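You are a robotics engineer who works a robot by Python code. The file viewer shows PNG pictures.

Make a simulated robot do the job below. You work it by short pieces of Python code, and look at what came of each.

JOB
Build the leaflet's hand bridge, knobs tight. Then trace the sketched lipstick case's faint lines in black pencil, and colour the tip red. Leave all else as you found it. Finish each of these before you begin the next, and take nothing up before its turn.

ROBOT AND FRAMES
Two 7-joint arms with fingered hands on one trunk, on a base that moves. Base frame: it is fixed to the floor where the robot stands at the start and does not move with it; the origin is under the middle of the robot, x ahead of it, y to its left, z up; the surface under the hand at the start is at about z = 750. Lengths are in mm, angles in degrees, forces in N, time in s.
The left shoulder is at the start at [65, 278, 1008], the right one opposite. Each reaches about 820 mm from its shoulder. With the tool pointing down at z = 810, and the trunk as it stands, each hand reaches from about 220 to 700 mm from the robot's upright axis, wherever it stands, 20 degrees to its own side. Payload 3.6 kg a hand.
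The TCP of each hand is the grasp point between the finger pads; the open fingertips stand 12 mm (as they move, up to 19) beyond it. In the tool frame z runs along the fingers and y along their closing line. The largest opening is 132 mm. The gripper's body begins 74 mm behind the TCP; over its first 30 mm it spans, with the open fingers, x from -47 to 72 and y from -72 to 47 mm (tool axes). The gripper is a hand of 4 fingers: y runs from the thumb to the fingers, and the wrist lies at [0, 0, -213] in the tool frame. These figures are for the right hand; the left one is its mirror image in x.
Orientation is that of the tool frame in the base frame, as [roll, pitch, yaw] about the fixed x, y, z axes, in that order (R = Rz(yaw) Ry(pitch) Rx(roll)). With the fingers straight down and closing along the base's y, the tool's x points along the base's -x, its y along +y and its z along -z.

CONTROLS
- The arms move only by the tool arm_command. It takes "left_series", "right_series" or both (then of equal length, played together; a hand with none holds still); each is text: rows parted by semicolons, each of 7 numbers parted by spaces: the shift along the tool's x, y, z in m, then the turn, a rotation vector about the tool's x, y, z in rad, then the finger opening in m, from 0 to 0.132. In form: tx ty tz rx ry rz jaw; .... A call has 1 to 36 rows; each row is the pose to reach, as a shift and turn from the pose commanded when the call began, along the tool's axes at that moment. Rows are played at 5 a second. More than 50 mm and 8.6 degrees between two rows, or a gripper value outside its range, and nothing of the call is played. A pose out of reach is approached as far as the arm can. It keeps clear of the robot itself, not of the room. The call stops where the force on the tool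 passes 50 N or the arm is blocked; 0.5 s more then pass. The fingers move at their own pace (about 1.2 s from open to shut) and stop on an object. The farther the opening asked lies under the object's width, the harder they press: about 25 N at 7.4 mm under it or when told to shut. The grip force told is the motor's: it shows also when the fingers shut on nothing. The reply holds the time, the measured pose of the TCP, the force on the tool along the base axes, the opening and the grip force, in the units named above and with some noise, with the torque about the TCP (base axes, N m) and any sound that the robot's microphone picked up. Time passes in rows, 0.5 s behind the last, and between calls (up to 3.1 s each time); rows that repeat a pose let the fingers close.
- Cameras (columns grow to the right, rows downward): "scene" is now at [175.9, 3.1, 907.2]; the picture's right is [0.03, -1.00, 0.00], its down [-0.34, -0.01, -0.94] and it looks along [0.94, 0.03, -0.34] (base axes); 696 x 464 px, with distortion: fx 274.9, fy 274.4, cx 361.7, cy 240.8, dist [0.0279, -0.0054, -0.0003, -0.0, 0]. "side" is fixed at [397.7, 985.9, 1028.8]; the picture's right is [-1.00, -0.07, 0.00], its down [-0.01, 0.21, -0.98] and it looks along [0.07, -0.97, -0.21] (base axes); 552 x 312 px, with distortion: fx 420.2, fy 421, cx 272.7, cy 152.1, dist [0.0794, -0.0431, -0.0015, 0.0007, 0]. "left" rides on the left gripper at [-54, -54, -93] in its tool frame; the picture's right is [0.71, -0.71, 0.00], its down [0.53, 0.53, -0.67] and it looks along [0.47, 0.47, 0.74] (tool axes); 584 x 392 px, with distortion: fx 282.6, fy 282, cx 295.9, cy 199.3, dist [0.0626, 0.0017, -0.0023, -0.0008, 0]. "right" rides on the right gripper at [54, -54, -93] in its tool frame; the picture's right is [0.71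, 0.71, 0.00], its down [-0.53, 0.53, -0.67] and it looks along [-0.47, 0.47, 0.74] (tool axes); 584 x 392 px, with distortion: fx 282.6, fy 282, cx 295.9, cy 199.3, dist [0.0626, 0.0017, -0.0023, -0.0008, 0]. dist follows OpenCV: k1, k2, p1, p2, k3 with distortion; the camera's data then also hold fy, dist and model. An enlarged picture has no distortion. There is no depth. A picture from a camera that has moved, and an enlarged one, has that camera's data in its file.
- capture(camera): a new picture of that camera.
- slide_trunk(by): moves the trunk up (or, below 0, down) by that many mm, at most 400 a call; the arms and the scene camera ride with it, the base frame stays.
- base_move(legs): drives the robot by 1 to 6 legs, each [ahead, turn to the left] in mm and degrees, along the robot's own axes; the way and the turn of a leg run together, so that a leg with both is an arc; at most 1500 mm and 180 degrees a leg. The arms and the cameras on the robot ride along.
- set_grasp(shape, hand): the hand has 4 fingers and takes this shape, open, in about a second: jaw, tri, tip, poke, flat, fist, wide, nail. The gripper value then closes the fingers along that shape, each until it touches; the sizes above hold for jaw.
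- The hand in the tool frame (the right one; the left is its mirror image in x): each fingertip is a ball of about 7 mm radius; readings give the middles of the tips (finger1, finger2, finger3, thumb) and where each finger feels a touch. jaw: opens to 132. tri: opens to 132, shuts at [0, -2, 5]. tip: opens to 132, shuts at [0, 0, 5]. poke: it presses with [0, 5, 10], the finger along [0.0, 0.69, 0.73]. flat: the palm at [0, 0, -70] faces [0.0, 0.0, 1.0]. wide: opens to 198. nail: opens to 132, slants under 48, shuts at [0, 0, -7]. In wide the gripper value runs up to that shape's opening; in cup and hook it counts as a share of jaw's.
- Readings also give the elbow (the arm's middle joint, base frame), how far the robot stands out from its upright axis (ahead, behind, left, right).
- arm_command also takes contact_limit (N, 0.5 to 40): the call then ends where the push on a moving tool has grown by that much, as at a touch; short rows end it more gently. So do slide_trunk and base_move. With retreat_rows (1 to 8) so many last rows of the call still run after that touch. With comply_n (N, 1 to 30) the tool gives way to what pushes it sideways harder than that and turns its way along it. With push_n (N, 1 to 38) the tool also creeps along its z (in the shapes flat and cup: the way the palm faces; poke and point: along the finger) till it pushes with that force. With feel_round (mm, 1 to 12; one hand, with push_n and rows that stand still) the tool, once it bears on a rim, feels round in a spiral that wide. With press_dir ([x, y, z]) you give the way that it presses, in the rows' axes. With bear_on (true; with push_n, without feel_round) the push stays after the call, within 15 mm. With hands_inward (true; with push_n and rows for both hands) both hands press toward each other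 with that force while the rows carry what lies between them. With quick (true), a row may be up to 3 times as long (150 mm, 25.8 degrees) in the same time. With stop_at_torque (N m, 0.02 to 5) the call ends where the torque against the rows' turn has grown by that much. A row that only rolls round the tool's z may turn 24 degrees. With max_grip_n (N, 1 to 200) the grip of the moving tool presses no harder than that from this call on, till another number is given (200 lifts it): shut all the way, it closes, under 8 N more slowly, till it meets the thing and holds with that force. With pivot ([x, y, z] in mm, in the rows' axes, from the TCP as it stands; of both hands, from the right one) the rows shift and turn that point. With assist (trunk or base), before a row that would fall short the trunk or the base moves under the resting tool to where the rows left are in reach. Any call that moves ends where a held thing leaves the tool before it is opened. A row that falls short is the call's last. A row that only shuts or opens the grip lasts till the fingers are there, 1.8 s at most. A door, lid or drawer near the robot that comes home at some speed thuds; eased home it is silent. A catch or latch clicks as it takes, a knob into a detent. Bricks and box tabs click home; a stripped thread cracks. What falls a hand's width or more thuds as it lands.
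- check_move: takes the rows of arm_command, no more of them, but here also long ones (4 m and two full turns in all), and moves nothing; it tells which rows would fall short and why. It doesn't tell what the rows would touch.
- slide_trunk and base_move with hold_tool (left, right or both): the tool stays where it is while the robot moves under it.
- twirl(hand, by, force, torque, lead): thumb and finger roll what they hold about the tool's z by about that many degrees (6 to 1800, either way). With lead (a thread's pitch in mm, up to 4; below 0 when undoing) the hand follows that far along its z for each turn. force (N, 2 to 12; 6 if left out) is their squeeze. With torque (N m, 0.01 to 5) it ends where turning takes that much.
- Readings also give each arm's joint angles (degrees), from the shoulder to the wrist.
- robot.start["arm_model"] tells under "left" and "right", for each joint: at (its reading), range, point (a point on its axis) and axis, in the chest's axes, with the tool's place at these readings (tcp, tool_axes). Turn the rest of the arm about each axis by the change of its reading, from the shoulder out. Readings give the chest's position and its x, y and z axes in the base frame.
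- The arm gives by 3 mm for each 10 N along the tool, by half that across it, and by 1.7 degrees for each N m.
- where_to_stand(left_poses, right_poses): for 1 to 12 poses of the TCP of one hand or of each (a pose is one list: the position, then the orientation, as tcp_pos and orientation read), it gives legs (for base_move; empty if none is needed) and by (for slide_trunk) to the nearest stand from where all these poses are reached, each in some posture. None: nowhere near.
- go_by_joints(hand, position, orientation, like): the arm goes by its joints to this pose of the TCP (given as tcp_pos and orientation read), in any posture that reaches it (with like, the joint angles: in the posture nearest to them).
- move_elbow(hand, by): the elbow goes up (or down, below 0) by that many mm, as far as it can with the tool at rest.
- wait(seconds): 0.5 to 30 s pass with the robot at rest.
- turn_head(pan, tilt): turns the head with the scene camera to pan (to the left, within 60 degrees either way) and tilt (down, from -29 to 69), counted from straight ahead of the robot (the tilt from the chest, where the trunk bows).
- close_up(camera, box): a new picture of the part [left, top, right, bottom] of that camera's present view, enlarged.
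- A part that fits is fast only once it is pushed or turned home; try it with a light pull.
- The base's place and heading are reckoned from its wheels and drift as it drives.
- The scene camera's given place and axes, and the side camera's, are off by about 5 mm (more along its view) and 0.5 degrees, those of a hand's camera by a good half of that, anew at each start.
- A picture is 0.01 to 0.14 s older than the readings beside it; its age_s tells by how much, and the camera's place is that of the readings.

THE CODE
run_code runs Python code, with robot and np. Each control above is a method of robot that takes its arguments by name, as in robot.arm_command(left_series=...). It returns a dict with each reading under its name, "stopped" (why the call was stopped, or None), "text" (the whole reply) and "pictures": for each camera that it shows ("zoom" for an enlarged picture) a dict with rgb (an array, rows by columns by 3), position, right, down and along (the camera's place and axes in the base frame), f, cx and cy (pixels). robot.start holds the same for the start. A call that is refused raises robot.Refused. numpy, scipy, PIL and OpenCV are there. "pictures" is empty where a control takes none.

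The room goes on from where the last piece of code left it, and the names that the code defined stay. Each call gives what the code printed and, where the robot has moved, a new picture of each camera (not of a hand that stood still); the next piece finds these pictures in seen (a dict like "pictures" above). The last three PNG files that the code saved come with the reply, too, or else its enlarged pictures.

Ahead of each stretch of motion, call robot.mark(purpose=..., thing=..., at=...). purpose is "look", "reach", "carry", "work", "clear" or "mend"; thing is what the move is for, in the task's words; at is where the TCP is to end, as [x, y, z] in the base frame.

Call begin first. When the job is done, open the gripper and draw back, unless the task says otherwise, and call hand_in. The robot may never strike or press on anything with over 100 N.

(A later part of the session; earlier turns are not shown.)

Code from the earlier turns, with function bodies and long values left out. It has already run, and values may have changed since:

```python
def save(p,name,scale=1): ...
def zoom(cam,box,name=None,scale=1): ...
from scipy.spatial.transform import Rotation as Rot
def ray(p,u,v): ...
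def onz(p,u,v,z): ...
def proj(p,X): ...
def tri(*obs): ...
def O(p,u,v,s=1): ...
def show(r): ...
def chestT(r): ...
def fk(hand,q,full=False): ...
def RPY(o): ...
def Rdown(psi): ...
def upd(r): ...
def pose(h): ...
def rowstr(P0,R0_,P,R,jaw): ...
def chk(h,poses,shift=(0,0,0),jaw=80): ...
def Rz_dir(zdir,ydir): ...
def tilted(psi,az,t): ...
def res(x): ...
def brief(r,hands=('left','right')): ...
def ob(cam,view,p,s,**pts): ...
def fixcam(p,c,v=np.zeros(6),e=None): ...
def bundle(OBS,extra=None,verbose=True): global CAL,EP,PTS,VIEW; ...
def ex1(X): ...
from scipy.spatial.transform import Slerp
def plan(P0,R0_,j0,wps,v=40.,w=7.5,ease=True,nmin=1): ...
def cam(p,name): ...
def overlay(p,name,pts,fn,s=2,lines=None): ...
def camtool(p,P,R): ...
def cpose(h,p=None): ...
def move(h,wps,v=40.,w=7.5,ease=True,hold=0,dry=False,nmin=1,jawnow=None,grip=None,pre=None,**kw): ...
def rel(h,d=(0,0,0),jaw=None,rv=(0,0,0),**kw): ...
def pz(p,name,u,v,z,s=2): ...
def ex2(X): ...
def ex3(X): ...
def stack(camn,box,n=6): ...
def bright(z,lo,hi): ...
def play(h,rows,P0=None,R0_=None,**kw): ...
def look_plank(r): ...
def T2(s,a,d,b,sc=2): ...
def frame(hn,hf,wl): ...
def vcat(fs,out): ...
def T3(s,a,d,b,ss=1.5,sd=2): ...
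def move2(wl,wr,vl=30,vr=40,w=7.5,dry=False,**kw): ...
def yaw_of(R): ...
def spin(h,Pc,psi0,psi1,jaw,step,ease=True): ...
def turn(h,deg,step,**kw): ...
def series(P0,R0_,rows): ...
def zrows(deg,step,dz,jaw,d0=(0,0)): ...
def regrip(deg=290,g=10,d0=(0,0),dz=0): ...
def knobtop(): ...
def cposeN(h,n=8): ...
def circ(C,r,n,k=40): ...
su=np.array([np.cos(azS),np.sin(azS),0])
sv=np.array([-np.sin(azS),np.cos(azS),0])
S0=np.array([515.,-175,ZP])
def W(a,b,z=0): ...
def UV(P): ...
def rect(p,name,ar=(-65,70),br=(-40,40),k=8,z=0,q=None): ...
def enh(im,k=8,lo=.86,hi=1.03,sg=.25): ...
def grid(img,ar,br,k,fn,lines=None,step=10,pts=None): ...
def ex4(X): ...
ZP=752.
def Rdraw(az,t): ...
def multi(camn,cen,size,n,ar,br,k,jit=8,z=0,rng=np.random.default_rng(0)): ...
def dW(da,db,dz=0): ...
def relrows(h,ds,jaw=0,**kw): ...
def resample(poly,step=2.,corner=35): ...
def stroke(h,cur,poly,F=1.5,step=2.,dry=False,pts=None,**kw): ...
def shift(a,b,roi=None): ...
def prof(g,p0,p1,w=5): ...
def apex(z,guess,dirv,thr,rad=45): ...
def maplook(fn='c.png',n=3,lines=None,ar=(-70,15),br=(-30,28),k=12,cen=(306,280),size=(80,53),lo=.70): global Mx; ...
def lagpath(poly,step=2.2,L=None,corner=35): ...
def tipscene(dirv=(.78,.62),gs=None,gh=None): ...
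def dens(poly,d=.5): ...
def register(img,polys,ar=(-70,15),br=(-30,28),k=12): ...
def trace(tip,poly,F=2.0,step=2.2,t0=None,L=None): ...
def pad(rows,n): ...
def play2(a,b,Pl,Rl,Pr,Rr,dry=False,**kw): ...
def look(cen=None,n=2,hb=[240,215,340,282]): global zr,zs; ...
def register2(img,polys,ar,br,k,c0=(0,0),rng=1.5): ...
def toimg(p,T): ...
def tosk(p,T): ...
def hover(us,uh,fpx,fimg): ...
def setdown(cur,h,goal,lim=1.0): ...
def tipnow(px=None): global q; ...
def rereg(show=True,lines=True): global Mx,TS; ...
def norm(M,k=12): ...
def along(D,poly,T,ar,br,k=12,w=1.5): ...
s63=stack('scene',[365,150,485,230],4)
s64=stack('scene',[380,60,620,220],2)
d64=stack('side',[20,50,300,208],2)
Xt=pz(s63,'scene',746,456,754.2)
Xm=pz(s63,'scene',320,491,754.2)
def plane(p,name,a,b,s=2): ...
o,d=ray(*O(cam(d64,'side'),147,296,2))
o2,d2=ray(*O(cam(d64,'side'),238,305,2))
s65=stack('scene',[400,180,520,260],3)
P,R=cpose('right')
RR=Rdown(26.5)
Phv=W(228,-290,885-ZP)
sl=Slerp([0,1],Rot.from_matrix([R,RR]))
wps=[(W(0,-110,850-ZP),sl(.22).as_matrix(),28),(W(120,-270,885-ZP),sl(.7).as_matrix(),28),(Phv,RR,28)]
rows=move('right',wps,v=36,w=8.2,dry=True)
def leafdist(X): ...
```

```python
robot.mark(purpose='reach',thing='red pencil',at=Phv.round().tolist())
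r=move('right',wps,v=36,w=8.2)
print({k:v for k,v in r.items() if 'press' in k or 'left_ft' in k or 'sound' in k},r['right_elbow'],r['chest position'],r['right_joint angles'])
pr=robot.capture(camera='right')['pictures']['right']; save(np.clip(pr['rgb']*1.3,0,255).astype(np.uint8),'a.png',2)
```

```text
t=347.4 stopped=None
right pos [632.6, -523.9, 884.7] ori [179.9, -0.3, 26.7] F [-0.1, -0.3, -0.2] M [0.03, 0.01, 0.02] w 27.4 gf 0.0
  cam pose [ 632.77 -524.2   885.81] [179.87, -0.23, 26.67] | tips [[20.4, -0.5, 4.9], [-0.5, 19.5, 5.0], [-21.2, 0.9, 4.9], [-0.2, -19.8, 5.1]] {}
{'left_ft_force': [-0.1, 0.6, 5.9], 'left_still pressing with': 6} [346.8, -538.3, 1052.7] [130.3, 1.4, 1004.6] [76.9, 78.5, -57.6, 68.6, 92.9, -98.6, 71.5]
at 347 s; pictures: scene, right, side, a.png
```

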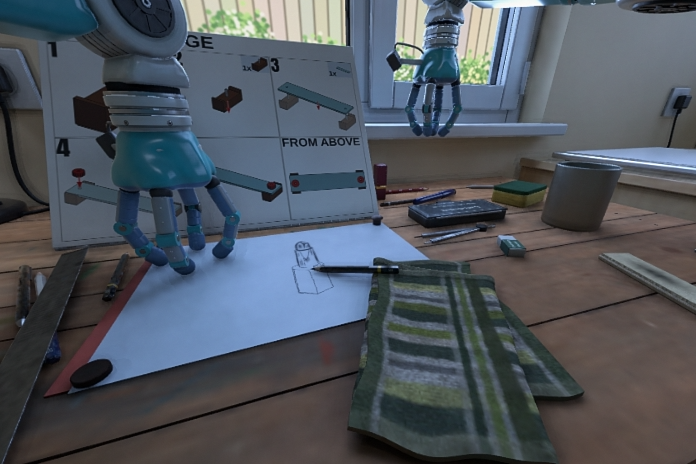

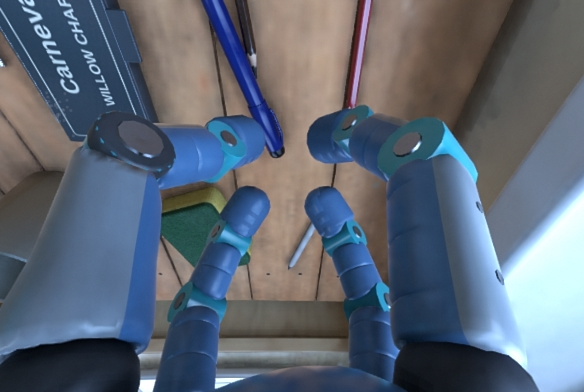

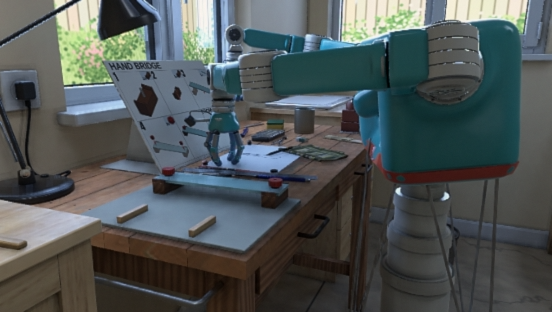

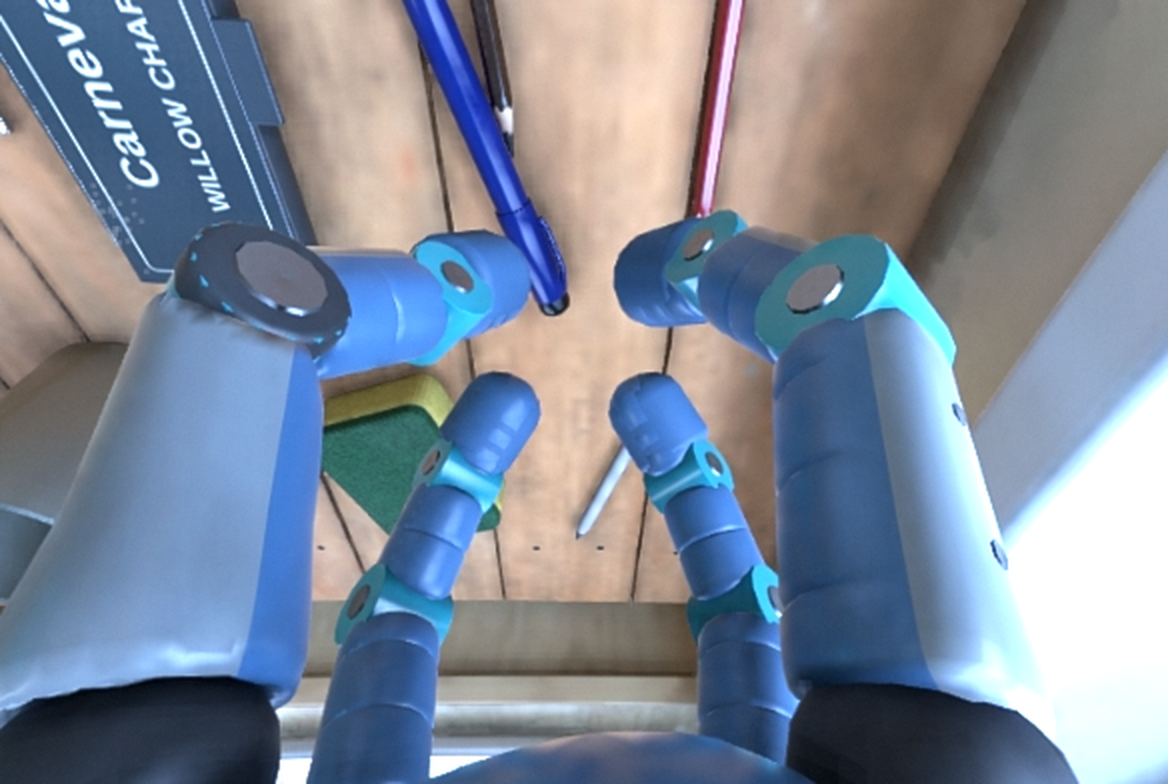

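```python
s66=stack('scene',[370,165,470,232],3); save(bright(s66,0,170),'a.png',2)
r66=stack('right',[290,0,450,107],3); save(bright(r66,0,220),'b.png',2)
for n,uv,z in (('sill bot',(1165,155),860),('sill bot',(985,415),860),('sill top',(1165,365),888),('sill top',(1010,535),888),('desk edge',(1025,5),750.5),('desk edge',(915,265),750.5),('red',(731,2),754.2),('red',(706,200),754.2),('pen end',(555,305),760),('pen',(430,2),757),('dark tip',(512,150),754),('tin FR',(145,280),772),('tin far',(283,125),772)):
    Xp=pz(pr,'right',*uv,z); print(n,UV(Xp).round(1))
for (A,B,C,D_) in ((((0,458),(1060,438),(1165,155),(985,415))),((0,379),(1078,379),(1165,365),(1010,535))):
    n1,o1=plane(s64,'scene',A,B); n2,o2=plane(pr,'right',C,D_)
    for b in (-200,-300):
        Xl=np.linalg.solve(np.array([n1,n2,sv]),[n1@o1,n2@o2,b+sv@S0]); print('sill',UV(Xl).round(1),Xl[2].round(1))
```

```text
sill bot [ 334.9 -258.6]
sill bot [ 336.1 -323.9]
sill top [ 333.8 -285.3]
sill top [ 334.2 -337.8]
desk edge [ 364.8 -250.3]
desk edge [ 369.6 -338.3]
red [ 272.9 -248.9]
red [ 275.8 -310.1]
pen end [ 216.5 -355.6]
pen [ 180.1 -251.4]
dark tip [ 201.5 -293.9]
tin FR [  59.6 -343.4]
tin far [ 130.7 -283.9]
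sill [ 333.6 -200. ] 860.3
sill [ 335.3 -300. ] 860.4
sill [ 332.1 -200. ] 888.8
sill [ 333.1 -300. ] 888.7
at 347 s; pictures: a.png, b.png
```

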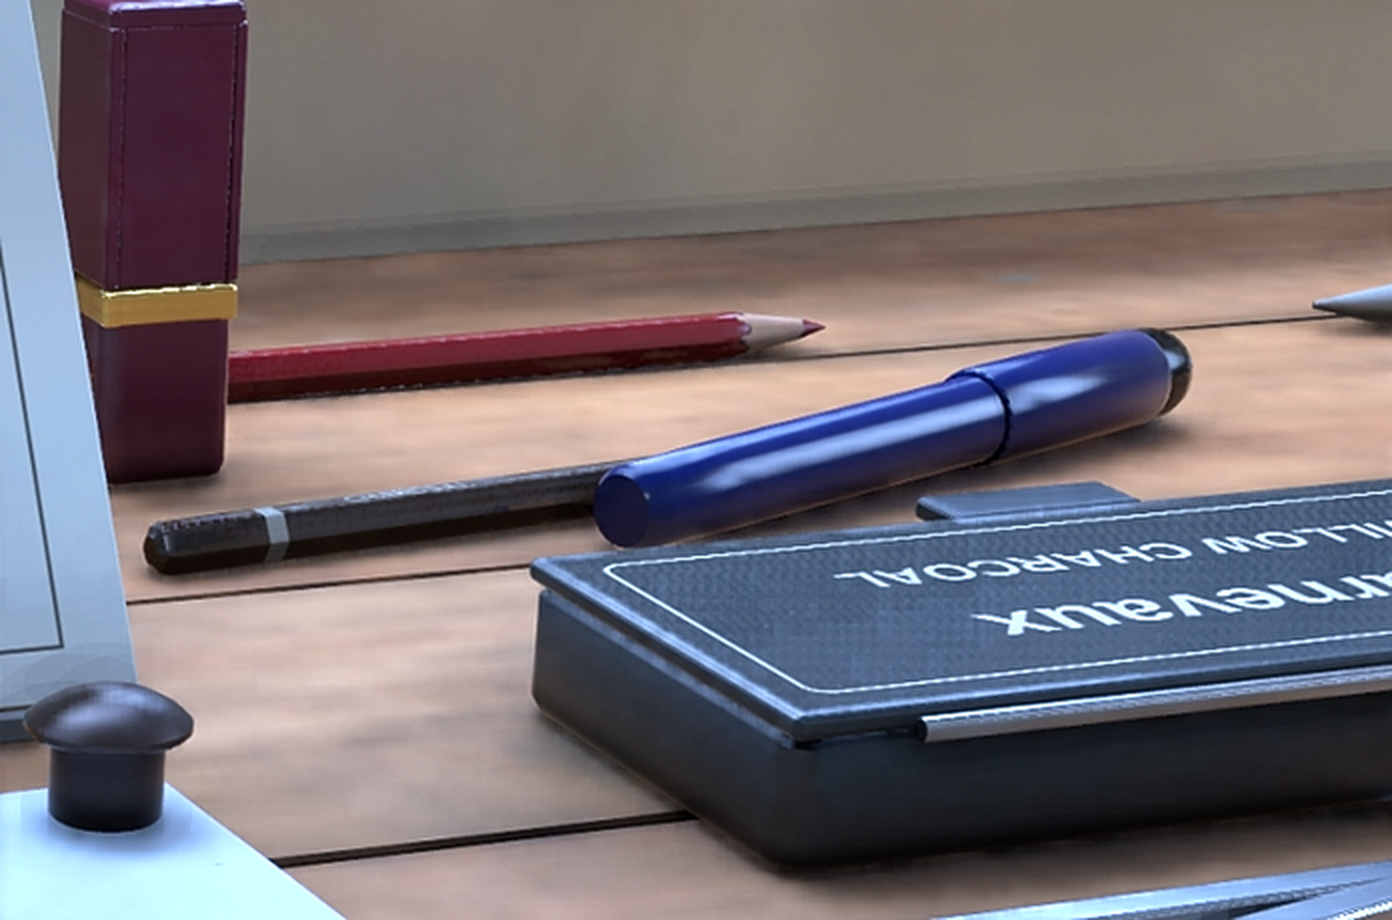

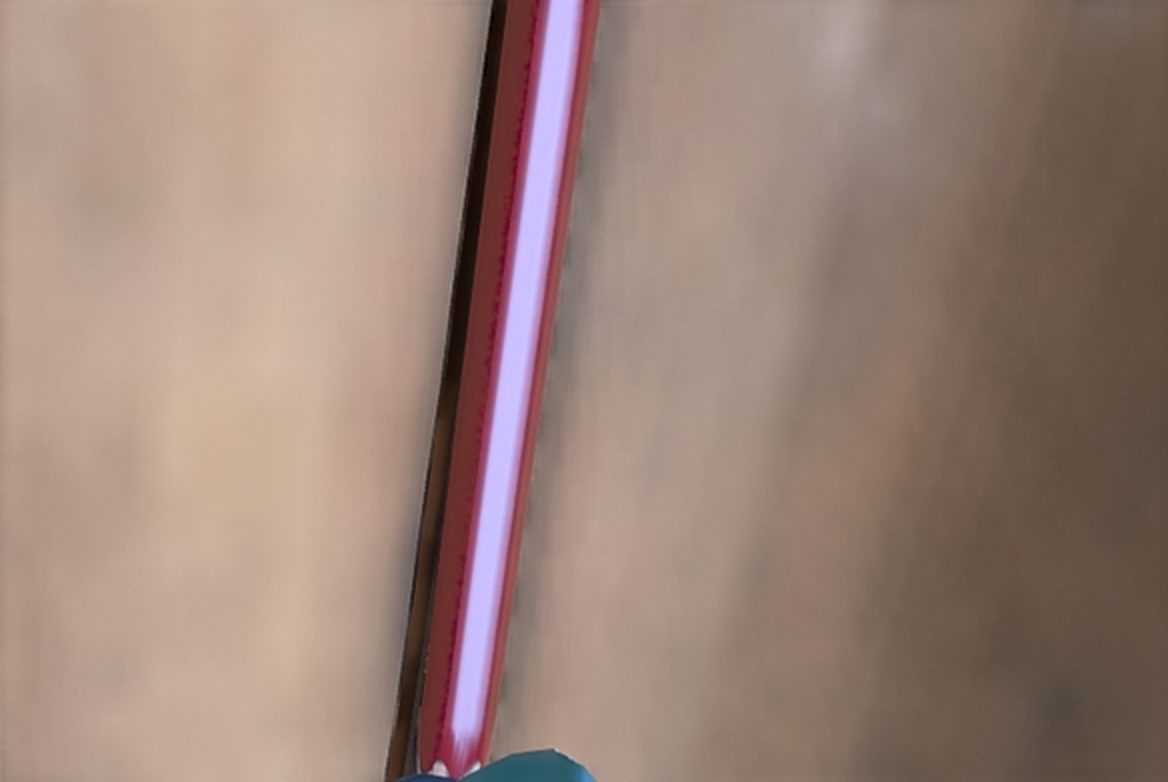

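```python
n2,o2=plane(r66,'right',(552,2),(455,750)); n1,o1=plane(s66,'scene',(232,376),(740,333))
Ls=[np.linalg.solve(np.array([n1,n2,sv]),[n1@o1,n2@o2,b+sv@S0]) for b in (-250,-310)]; print([(UV(x).round(1),x[2].round(1)) for x in Ls])
o,d=ray(*O(cam(s66,'scene'),826,327,2)); tipR=o+d*((o2-o)@n2)/(d@n2); print(tipR,UV(tipR))
dR=Ls[0]-Ls[1]; dR[2]=0; dR/=np.linalg.norm(dR); azR=np.degrees(np.arctan2(-dR[1],-dR[0])); print(azR)
tipR0=tipR.copy(); azR0=azR
GR=tipR+38*dR; RR=Rdown(azR+135); print(GR,UV(GR))
wps=[(np.array([*(GR-18*su)[:2],810]),RR,28),(np.array([*GR[:2],785]),RR,28),(np.array([*GR[:2],771]),RR,28)]
rows=move('right',wps,v=24,dry=True)
for Pq,Rr,_ in rows: print(UV(Pq).round(0),Pq[2].round(0),end=' ')
for n,uv,z in (('lipstick',(165,480),750.5),): print(n,UV(pz(s66,'scene',*uv,z)))
```

```text
[(array([ 273.3, -250. ]), np.float64(754.6)), (array([ 275.2, -310. ]), np.float64(754.6))]
[ 663.94 -578.44  754.33] [ 275.94 -329.86]
-107.75988236907381
[ 675.54 -542.25  754.33] [ 274.68 -291.88]
7 rows: every row is in reach
right fingertips at the last pose, as now bent (base frame): [[695.0, -532.0, 767.0], [686.0, -560.0, 767.0], [658.0, -551.0, 767.0], [668.0, -524.0, 767.0]]
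[ 232. -290.] 875.0 [ 241. -290.] 853.0 [ 249. -291.] 832.0 [ 258. -292.] 810.0 [ 270. -292.] 791.0 [ 275. -292.] 777.0 [ 275. -292.] 771.0 lipstick [ 231.04 -190.59]
at 347 s; pictures: scene, side
```

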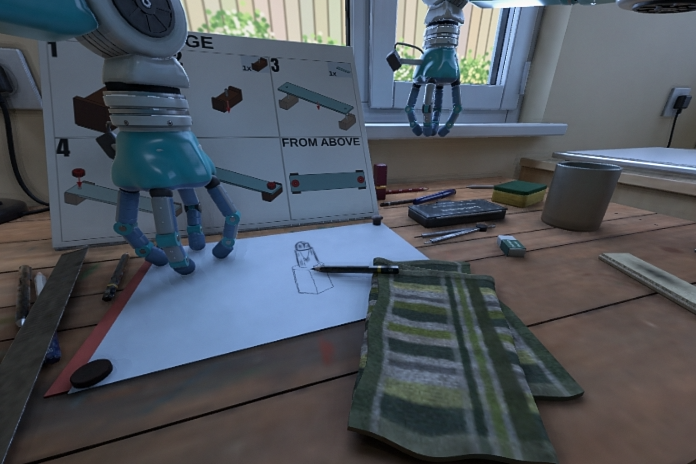

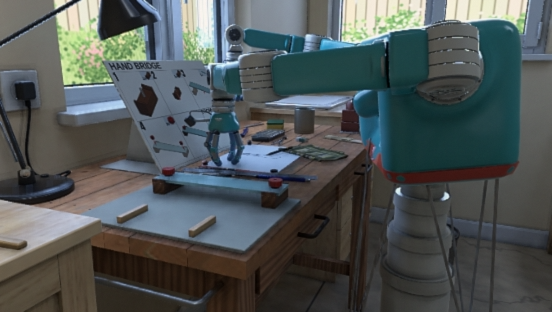

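```python
robot.mark(purpose='reach',thing='red pencil',at=[round(GR[0]),round(GR[1]),764])
wps[-1]=(np.array([*GR[:2],772.5]),RR,28)
r=move('right',wps,v=20)
print({k:v for k,v in r.items() if 'press' in k or 'left_ft' in k or 'sound' in k},r['right_elbow'],r['chest position'])
s67=stack('scene',[385,160,455,207],3); save(bright(s67,0,170),'a.png',2)
r67=zoom('right',[200,100,400,300],'b.png',2)
```

```text
t=349.5 stopped=None
right pos [676.7, -541.5, 772.2] ori [179.9, -0.3, 27.3] F [1.1, -0.1, -0.4] M [-0.01, 0.0, -0.02] w 27.4 gf 0.1
  cam pose [ 677.11 -540.93  773.42] [179.87, -0.22, 27.2] | tips [[20.4, -0.5, 4.9], [-0.5, 19.5, 5.0], [-21.2, 0.9, 4.9], [-0.2, -19.8, 5.1]] {}
{'left_ft_force': [0.3, -0.5, 6.0], 'left_still pressing with': 6} [388.5, -502.0, 1000.6] [130.3, 1.4, 1004.7]
at 349 s; pictures: scene, right, side, a.png, b.png
```

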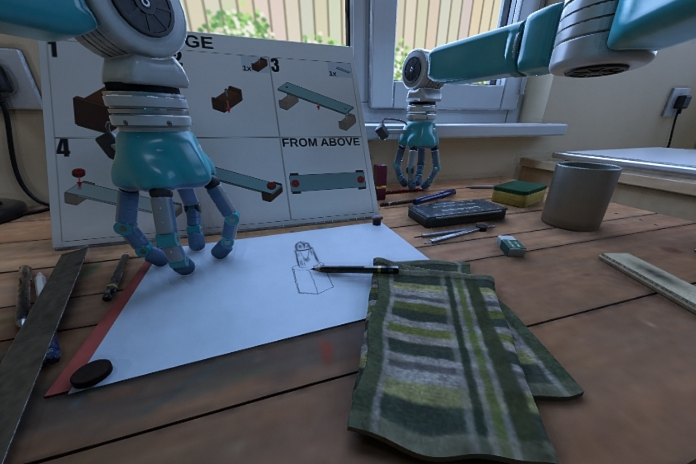

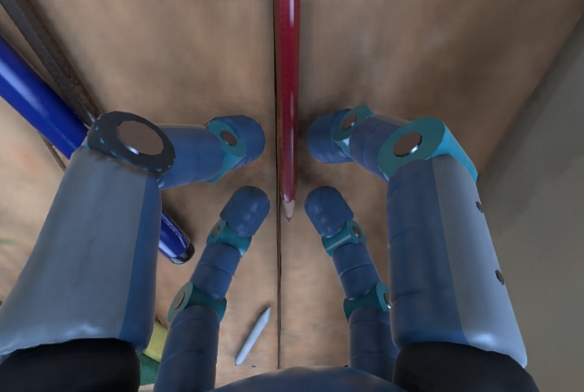

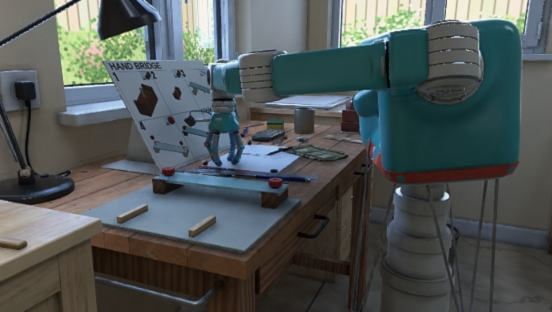

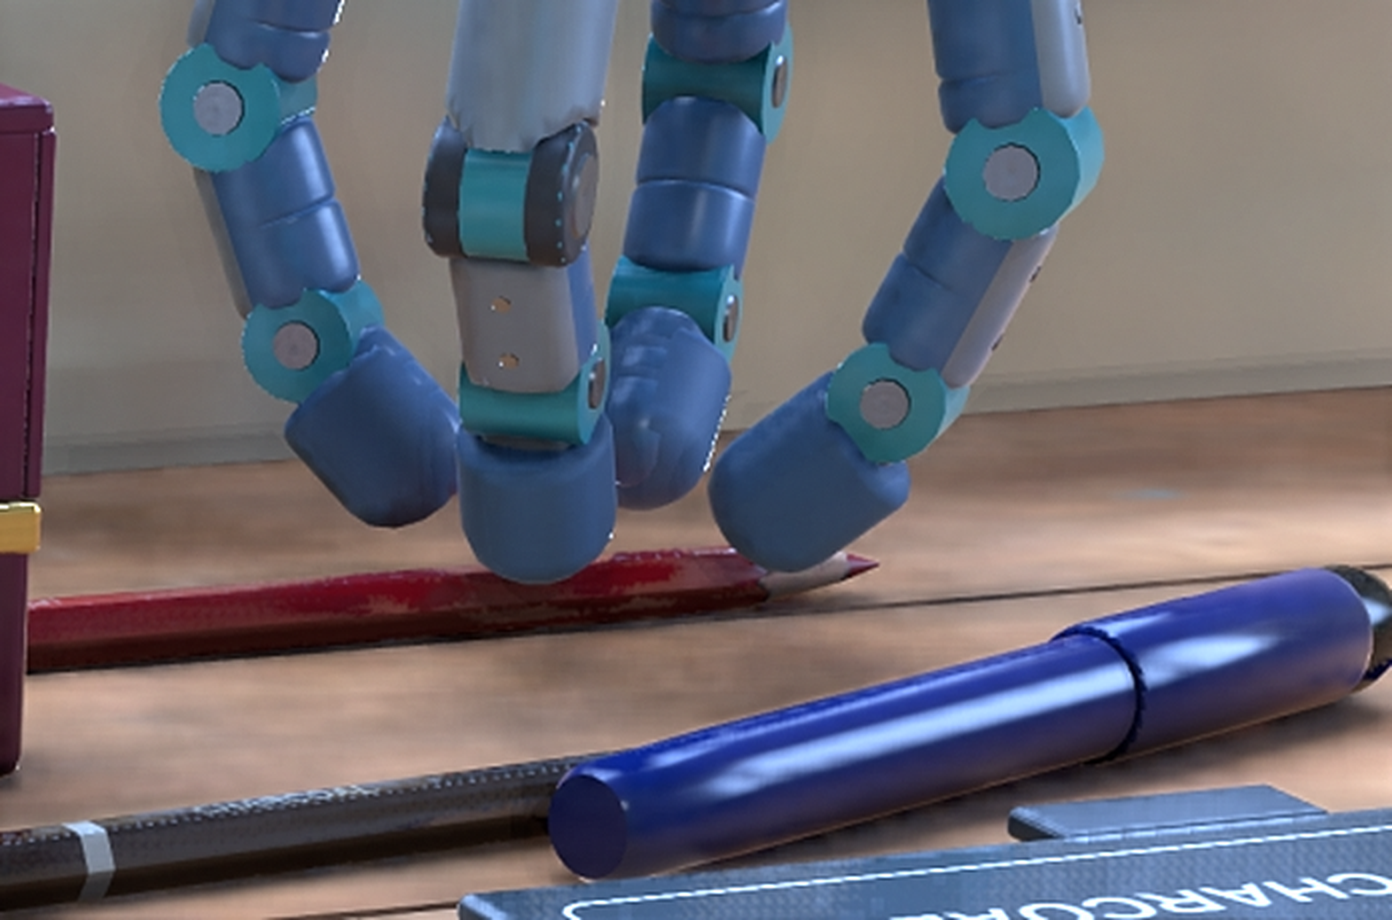

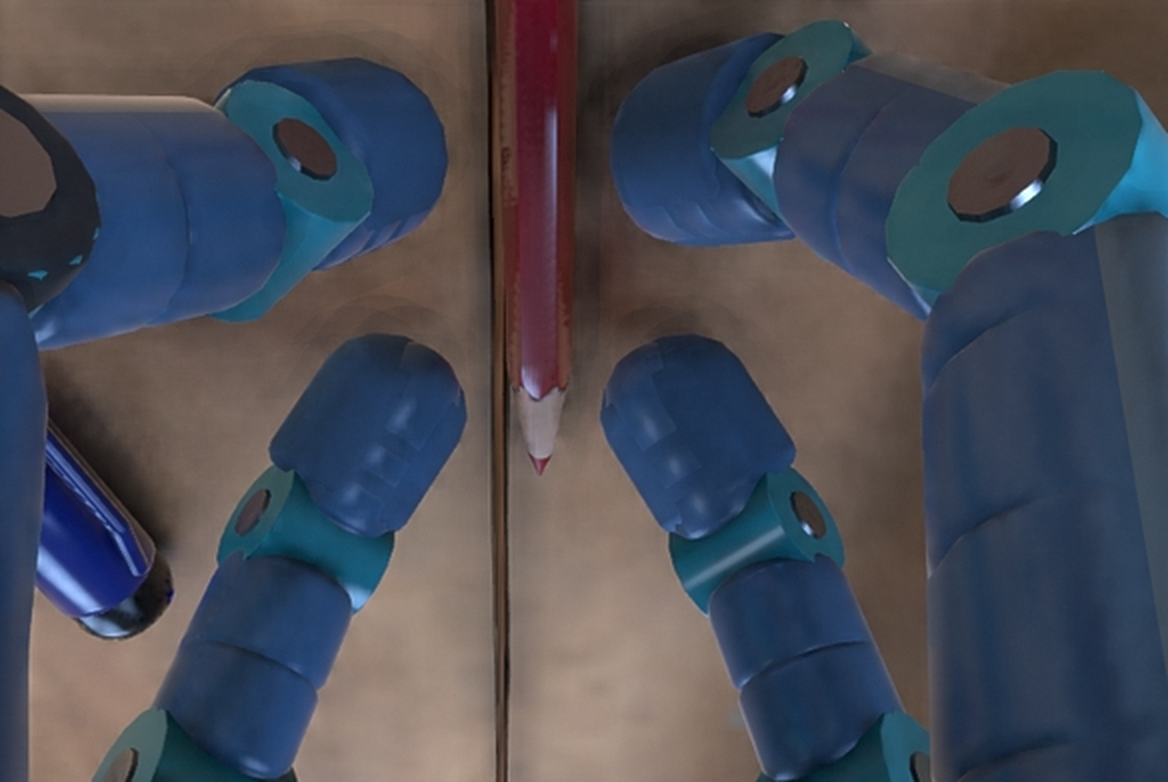

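```python
P,R=cpose('right'); sh=R@np.array([.707,.707,0])*.4
r=play('right',[(P+sh*.6+[0,0,-3.5],R,26),(P+sh+[0,0,-6.5],R,24),(P+sh+[0,0,-8],R,24)],P,R)
P,R=cpose('right'); PgR,RgR=P.copy(),R.copy()
r=play('right',[(P,R,24)]*4+[(P,R,0)]*4,P,R,push_n=8,max_grip_n=10)
print({k:v for k,v in r.items() if 'press' in k or 'mean' in k or 'sound' in k})
s68=stack('scene',[385,160,455,207],3); save(bright(s68,0,170),'a.png',2)
r68=zoom('right',[200,100,400,300],'b.png',2)
```

```text
t=350.4 stopped=None
right pos [676.6, -543.3, 766.1] ori [179.9, -0.3, 27.3] F [0.3, 0.5, -0.4] M [-0.01, -0.01, -0.01] w 24.2 gf 0.1
  cam pose [ 676.35 -541.43  765.21] [179.96, -0.25, 27.09] | tips [[18.9, 0.0, 4.1], [0.7, 17.7, 5.6], [-18.0, 0.2, 5.7], [-0.3, -17.0, 5.2]] {}
t=352.5 stopped=None
right pos [678.0, -542.2, 761.8] ori [-180.0, -0.7, 27.1] F [-0.2, 0.7, 6.8] M [0.05, 0.05, -0.03] w 11.4 gf 5.2
  cam pose [ 677.87 -541.12  761.84] [179.99, -0.5, 27.15] | tips [[10.3, 1.2, 4.2], [0.4, 10.1, 3.9], [-9.8, 0.3, 4.3], [0.0, -9.4, 3.7]] {'right_touch': [[7.1, -2.5, 7.1], [-3.4, 6.4, 6.0], [-6.5, 3.5, 6.5], [-0.5, -10.0, 9.7]]}
{'left_mean force': [0.59, -0.03, 5.88], 'left_still pressing with': 6, 'right_mean force': [-0.51, 0.54, 6.85]}
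at 353 s; pictures: scene, right, side, a.png, b.png
```

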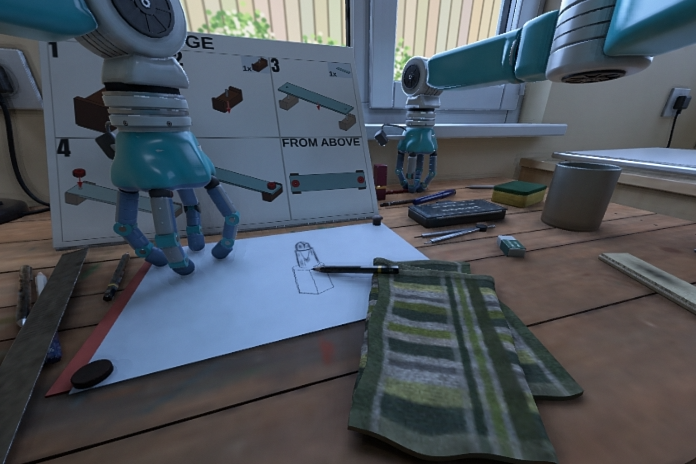

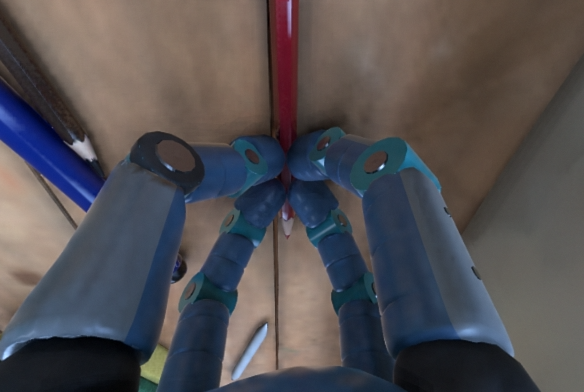

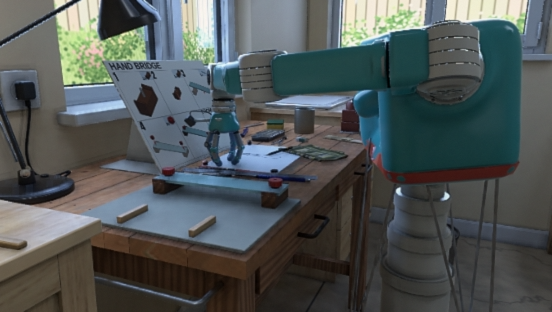

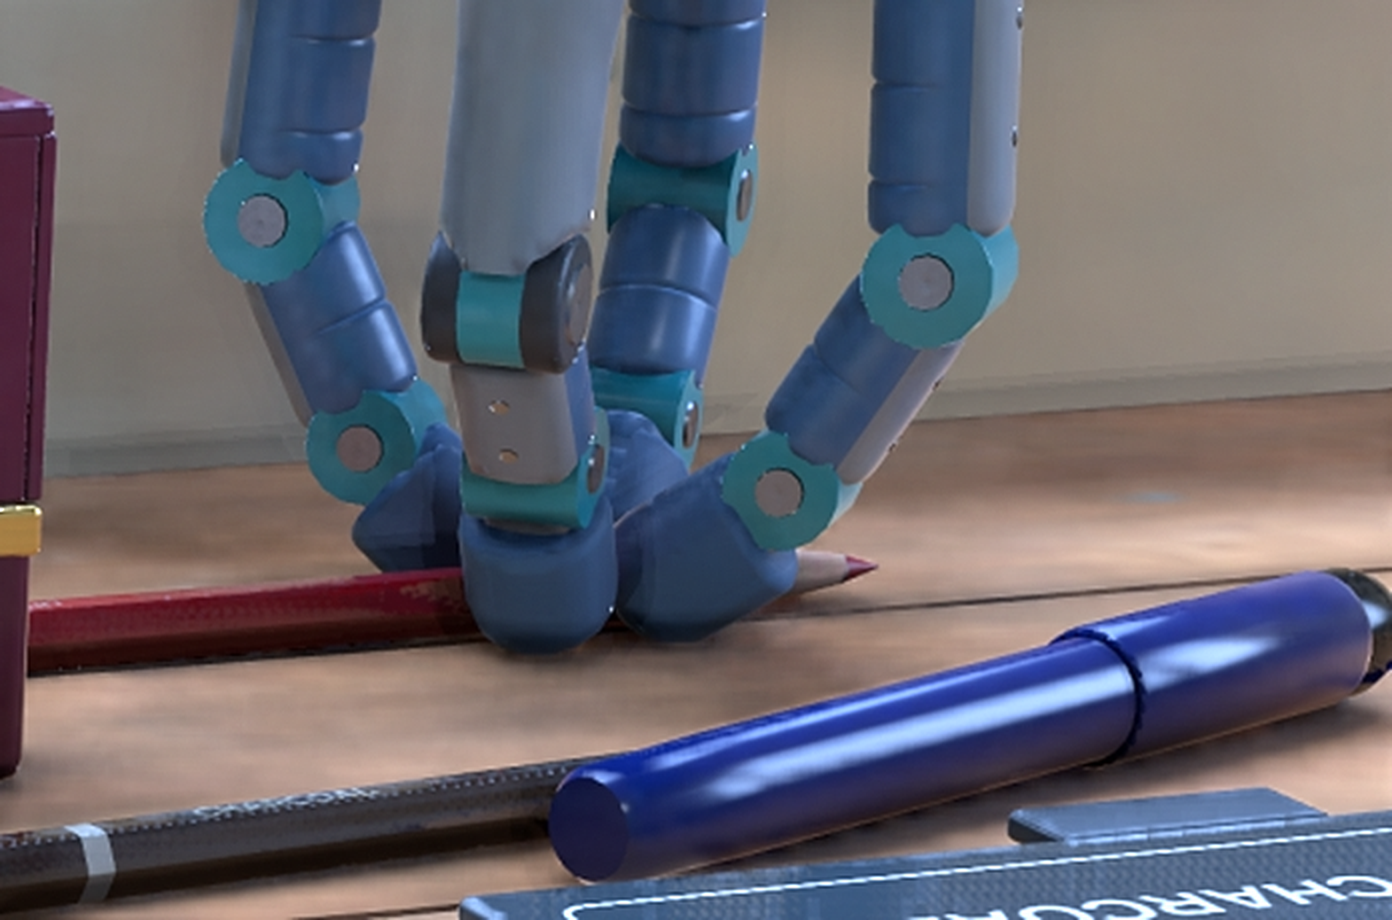

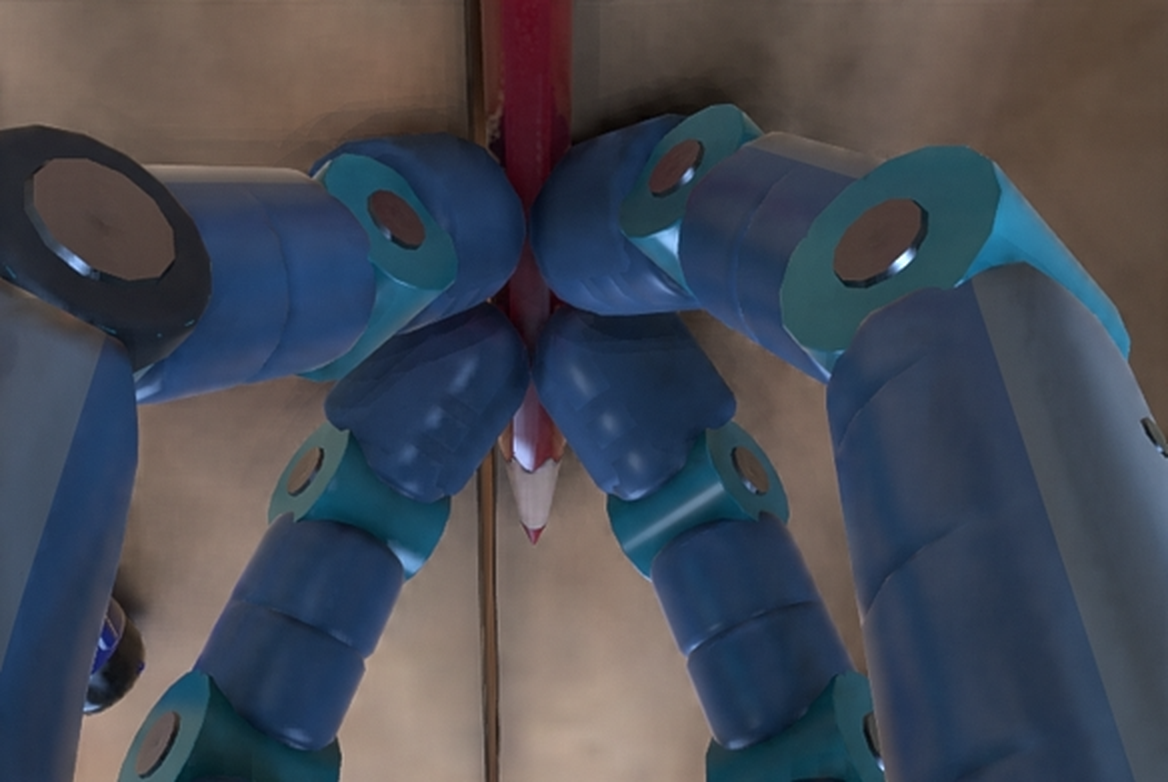

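```python
P,R=cpose('right')
robot.mark(purpose='carry',thing='red pencil',at=(P+[0,0,10]).round().tolist())
r=play('right',[(P+[0,0,k],R,0) for k in (1.5,3.5,6,9,11)],P,R,max_grip_n=7)
print({k:v for k,v in r.items() if 'press' in k or 'mean' in k or 'sound' in k})
s68=stack('scene',[370,160,455,217],3); save(bright(s68,0,170),'a.png',2)
r68=zoom('right',[200,100,400,300],'b.png',2)
```

```text
t=354.0 stopped=None
right pos [678.1, -542.7, 769.8] ori [179.9, -0.2, 27.1] F [0.3, 0.1, 0.2] M [0.01, -0.01, -0.02] w 10.1 gf 6.6
  cam pose [ 676.82 -542.51  768.88] [179.9, -0.34, 27.23] | tips [[10.3, 1.2, 4.2], [0.4, 10.1, 3.9], [-9.8, 0.3, 4.3], [-0.5, -9.3, 4.2]] {'right_touch': [[6.1, -2.7, 8.7], [-3.2, 6.9, 8.8], [-8.2, 3.7, 9.3], [2.9, -6.0, 5.6]]}
{'left_still pressing with': 6}
at 354 s; pictures: scene, right, side, a.png, b.png
```

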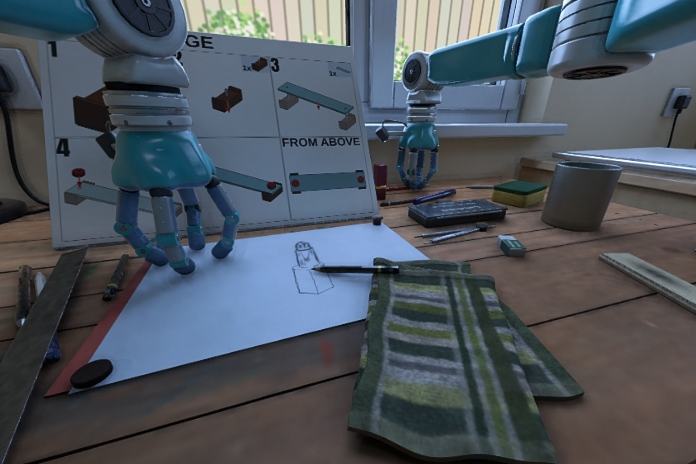

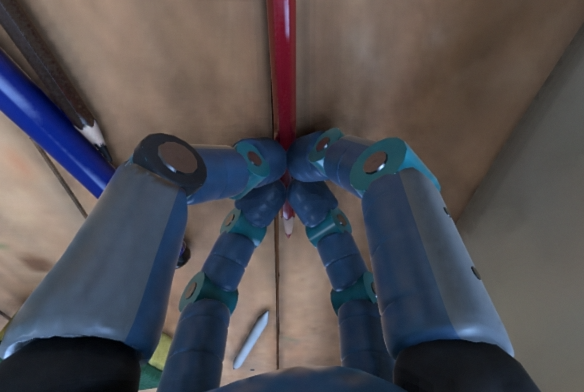

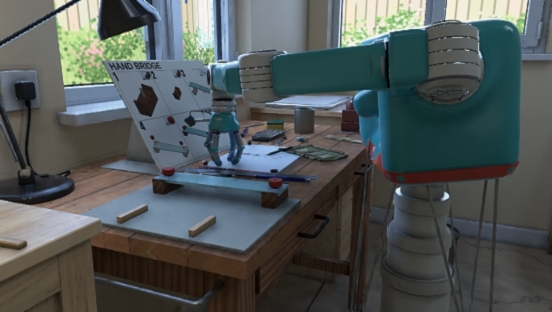

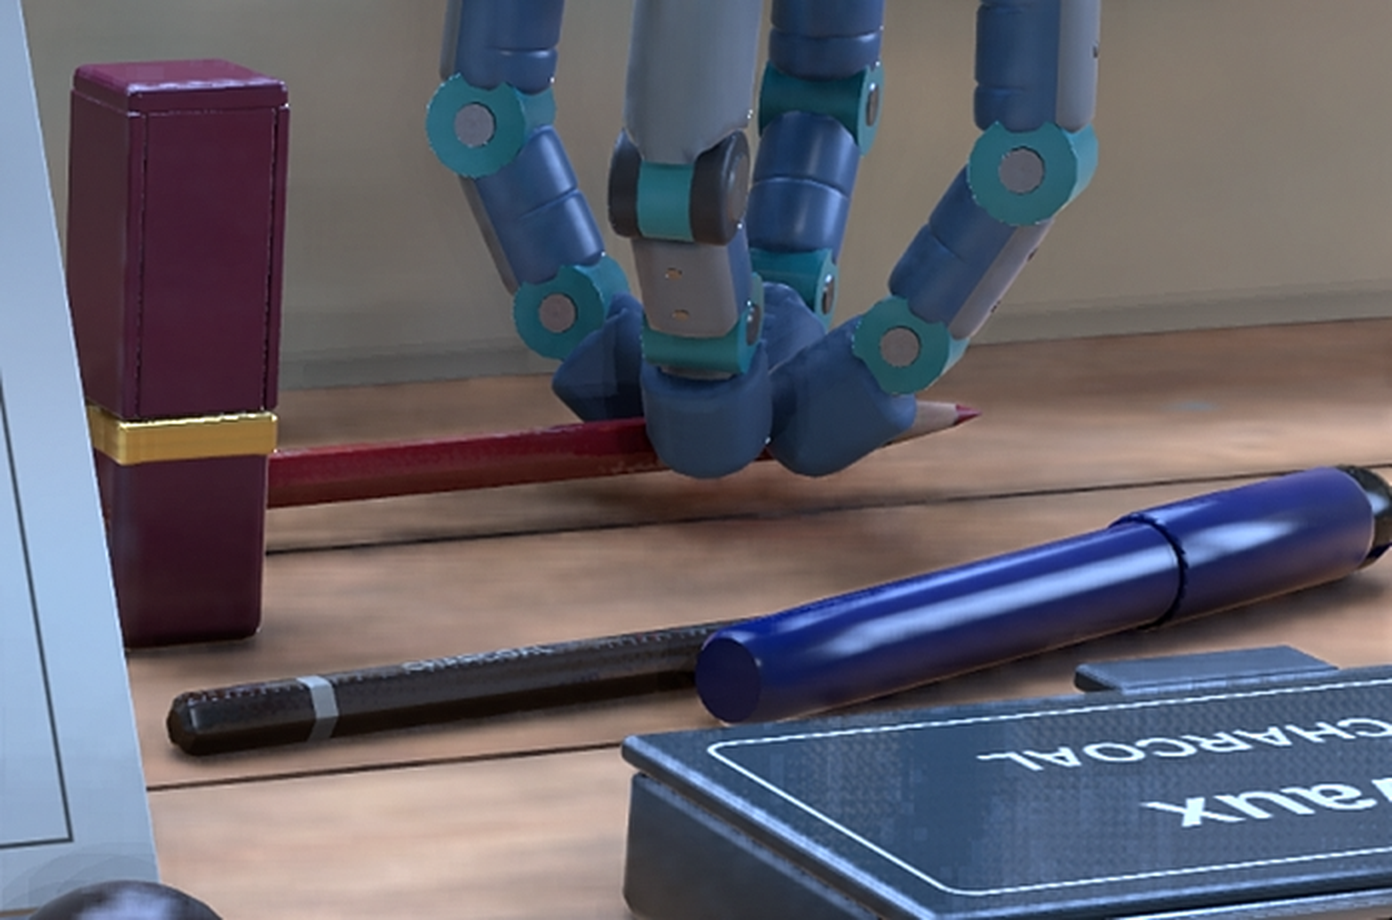

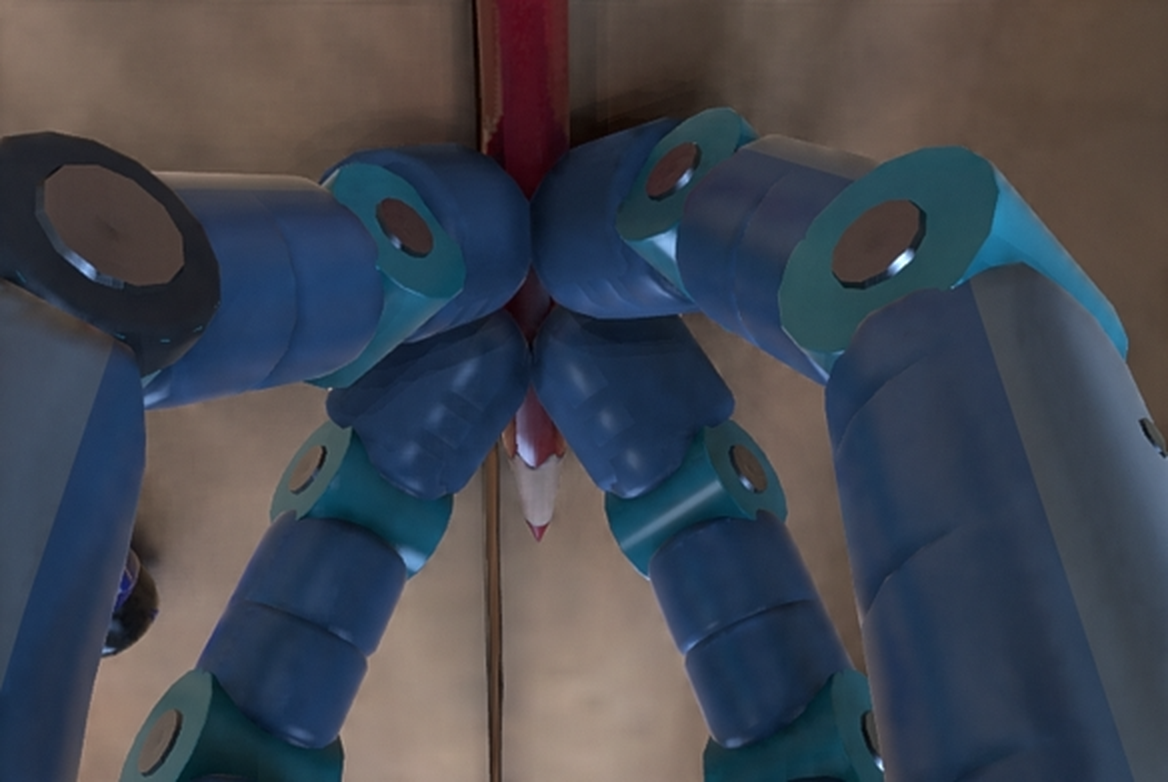

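```python
Xc,e=tri(O(cam(s65,'scene'),1237,346,2),O(cam(pr,'right'),143,281,2)); print('tin NR',UV(Xc),Xc[2],e)
Xc2,e=tri(O(cam(s65,'scene'),578,245,2),O(cam(pr,'right'),284,123,2)); print('tab',UV(Xc2),Xc2[2],e)
Xc3,e=tri(O(cam(s65,'scene'),473,364,2),O(cam(pr,'right'),143,281,2)); 
for zt in (Xc[2],):
    for n,uv in (('NL',(328,452)),('NR',(1237,346)),('FR',(950,232)),('FL',(102,309))): print(n,UV(pz(s65,'scene',*uv,zt)).round(1))
print('tin base NL',UV(pz(s65,'scene',322,570,750.5)).round(1),'NR',UV(pz(s65,'scene',1195,462,750.5)).round(1))
s69=stack('scene',[480,150,640,257],2); save(bright(s69,0,170),'a.png',2)
```

```text
tin NR [  58.17 -343.82] 769.9998615520801 [1.3, 1.3]
tab [ 130.71 -283.11] 769.8354711508788 [0.9, 0.9]
NL [  54.5 -192.4]
NR [  56.4 -340.7]
FR [ 118.6 -343.1]
FL [ 120.  -193.4]
tin base NL [  61.4 -197.8] NR [  61.5 -343.2]
at 354 s; pictures: a.png
```

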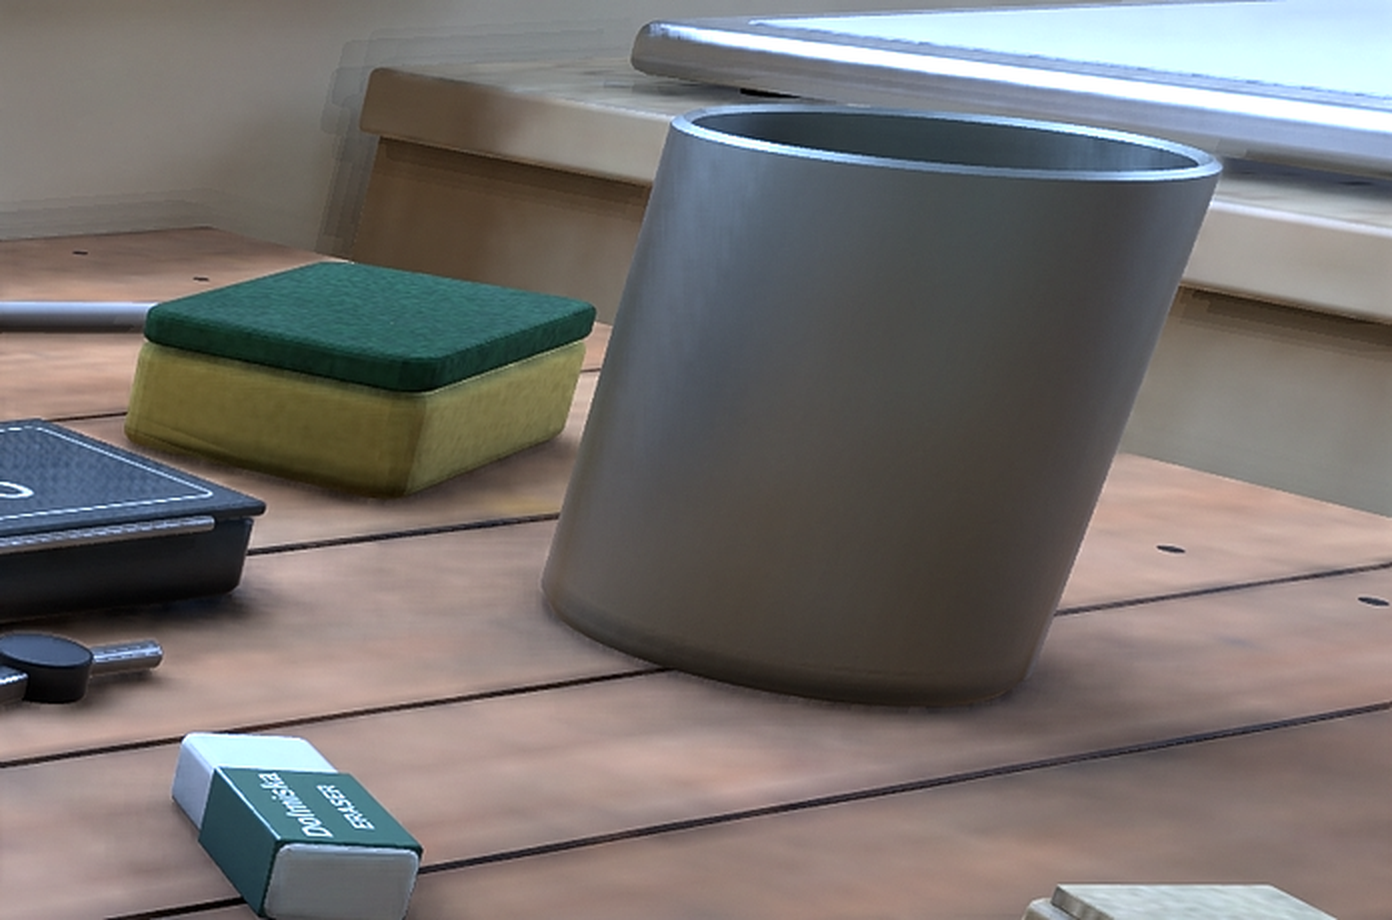

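```python
B=np.array([UV(pz(s69,'scene',*uv,751.5)) for uv in ((548,603),(600,645),(700,678),(800,697),(900,703),(990,697),(1028,675))])
A=np.c_[2*B,np.ones(len(B))]; x=np.linalg.lstsq(A,(B**2).sum(1),rcond=None)[0]; print('cup',x[:2],np.sqrt(x[2]+x[:2]@x[:2]))
for n,uv in (('sp FL',(128,440)),('sp NL',(405,497)),('sp NR',(565,428))): print(n,UV(pz(s69,'scene',*uv,750.5)).round(0))
P,R=cpose('right'); print(UV(P))
Pt=W(106,-369,0); Pt[2]=788
wps=[(P+dW(0,-30,12),R,0),(P+dW(-3,-80,26),R,0),(np.array([*W(150,-372)[:2],797]),R,0),(Pt,R,0)]
rows=move('right',wps,v=18,dry=True)
for Pq,Rr,_ in rows: print(UV(Pq).round(0),Pq[2].round(0),end=' ')
```

```text
cup [  11.41 -419.88] 36.69509878360261
sp FL [ 156. -402.]
sp NL [ 101. -427.]
sp NR [ 134. -512.]
[ 275.98 -291.69]
16 rows: every row is in reach
right fingertips at the last pose, as now bent (base frame): [[500.0, -553.0, 786.0], [496.0, -566.0, 785.0], [482.0, -562.0, 785.0], [487.0, -549.0, 785.0]]
[ 276. -300.] 772.0 [ 276. -315.] 778.0 [ 275. -331.] 783.0 [ 274. -347.] 788.0 [ 269. -363.] 792.0 [ 255. -371.] 795.0 [ 238. -372.] 795.0 [ 222. -372.] 796.0 [ 205. -372.] 796.0 [ 188. -372.] 796.0 [ 171. -372.] 797.0 [ 154. -372.] 796.0 [ 137. -371.] 794.0 [ 121. -370.] 791.0 [ 110. -369.] 789.0 [ 106. -369.] 788.0
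at 354 s; pictures: scene, side
```

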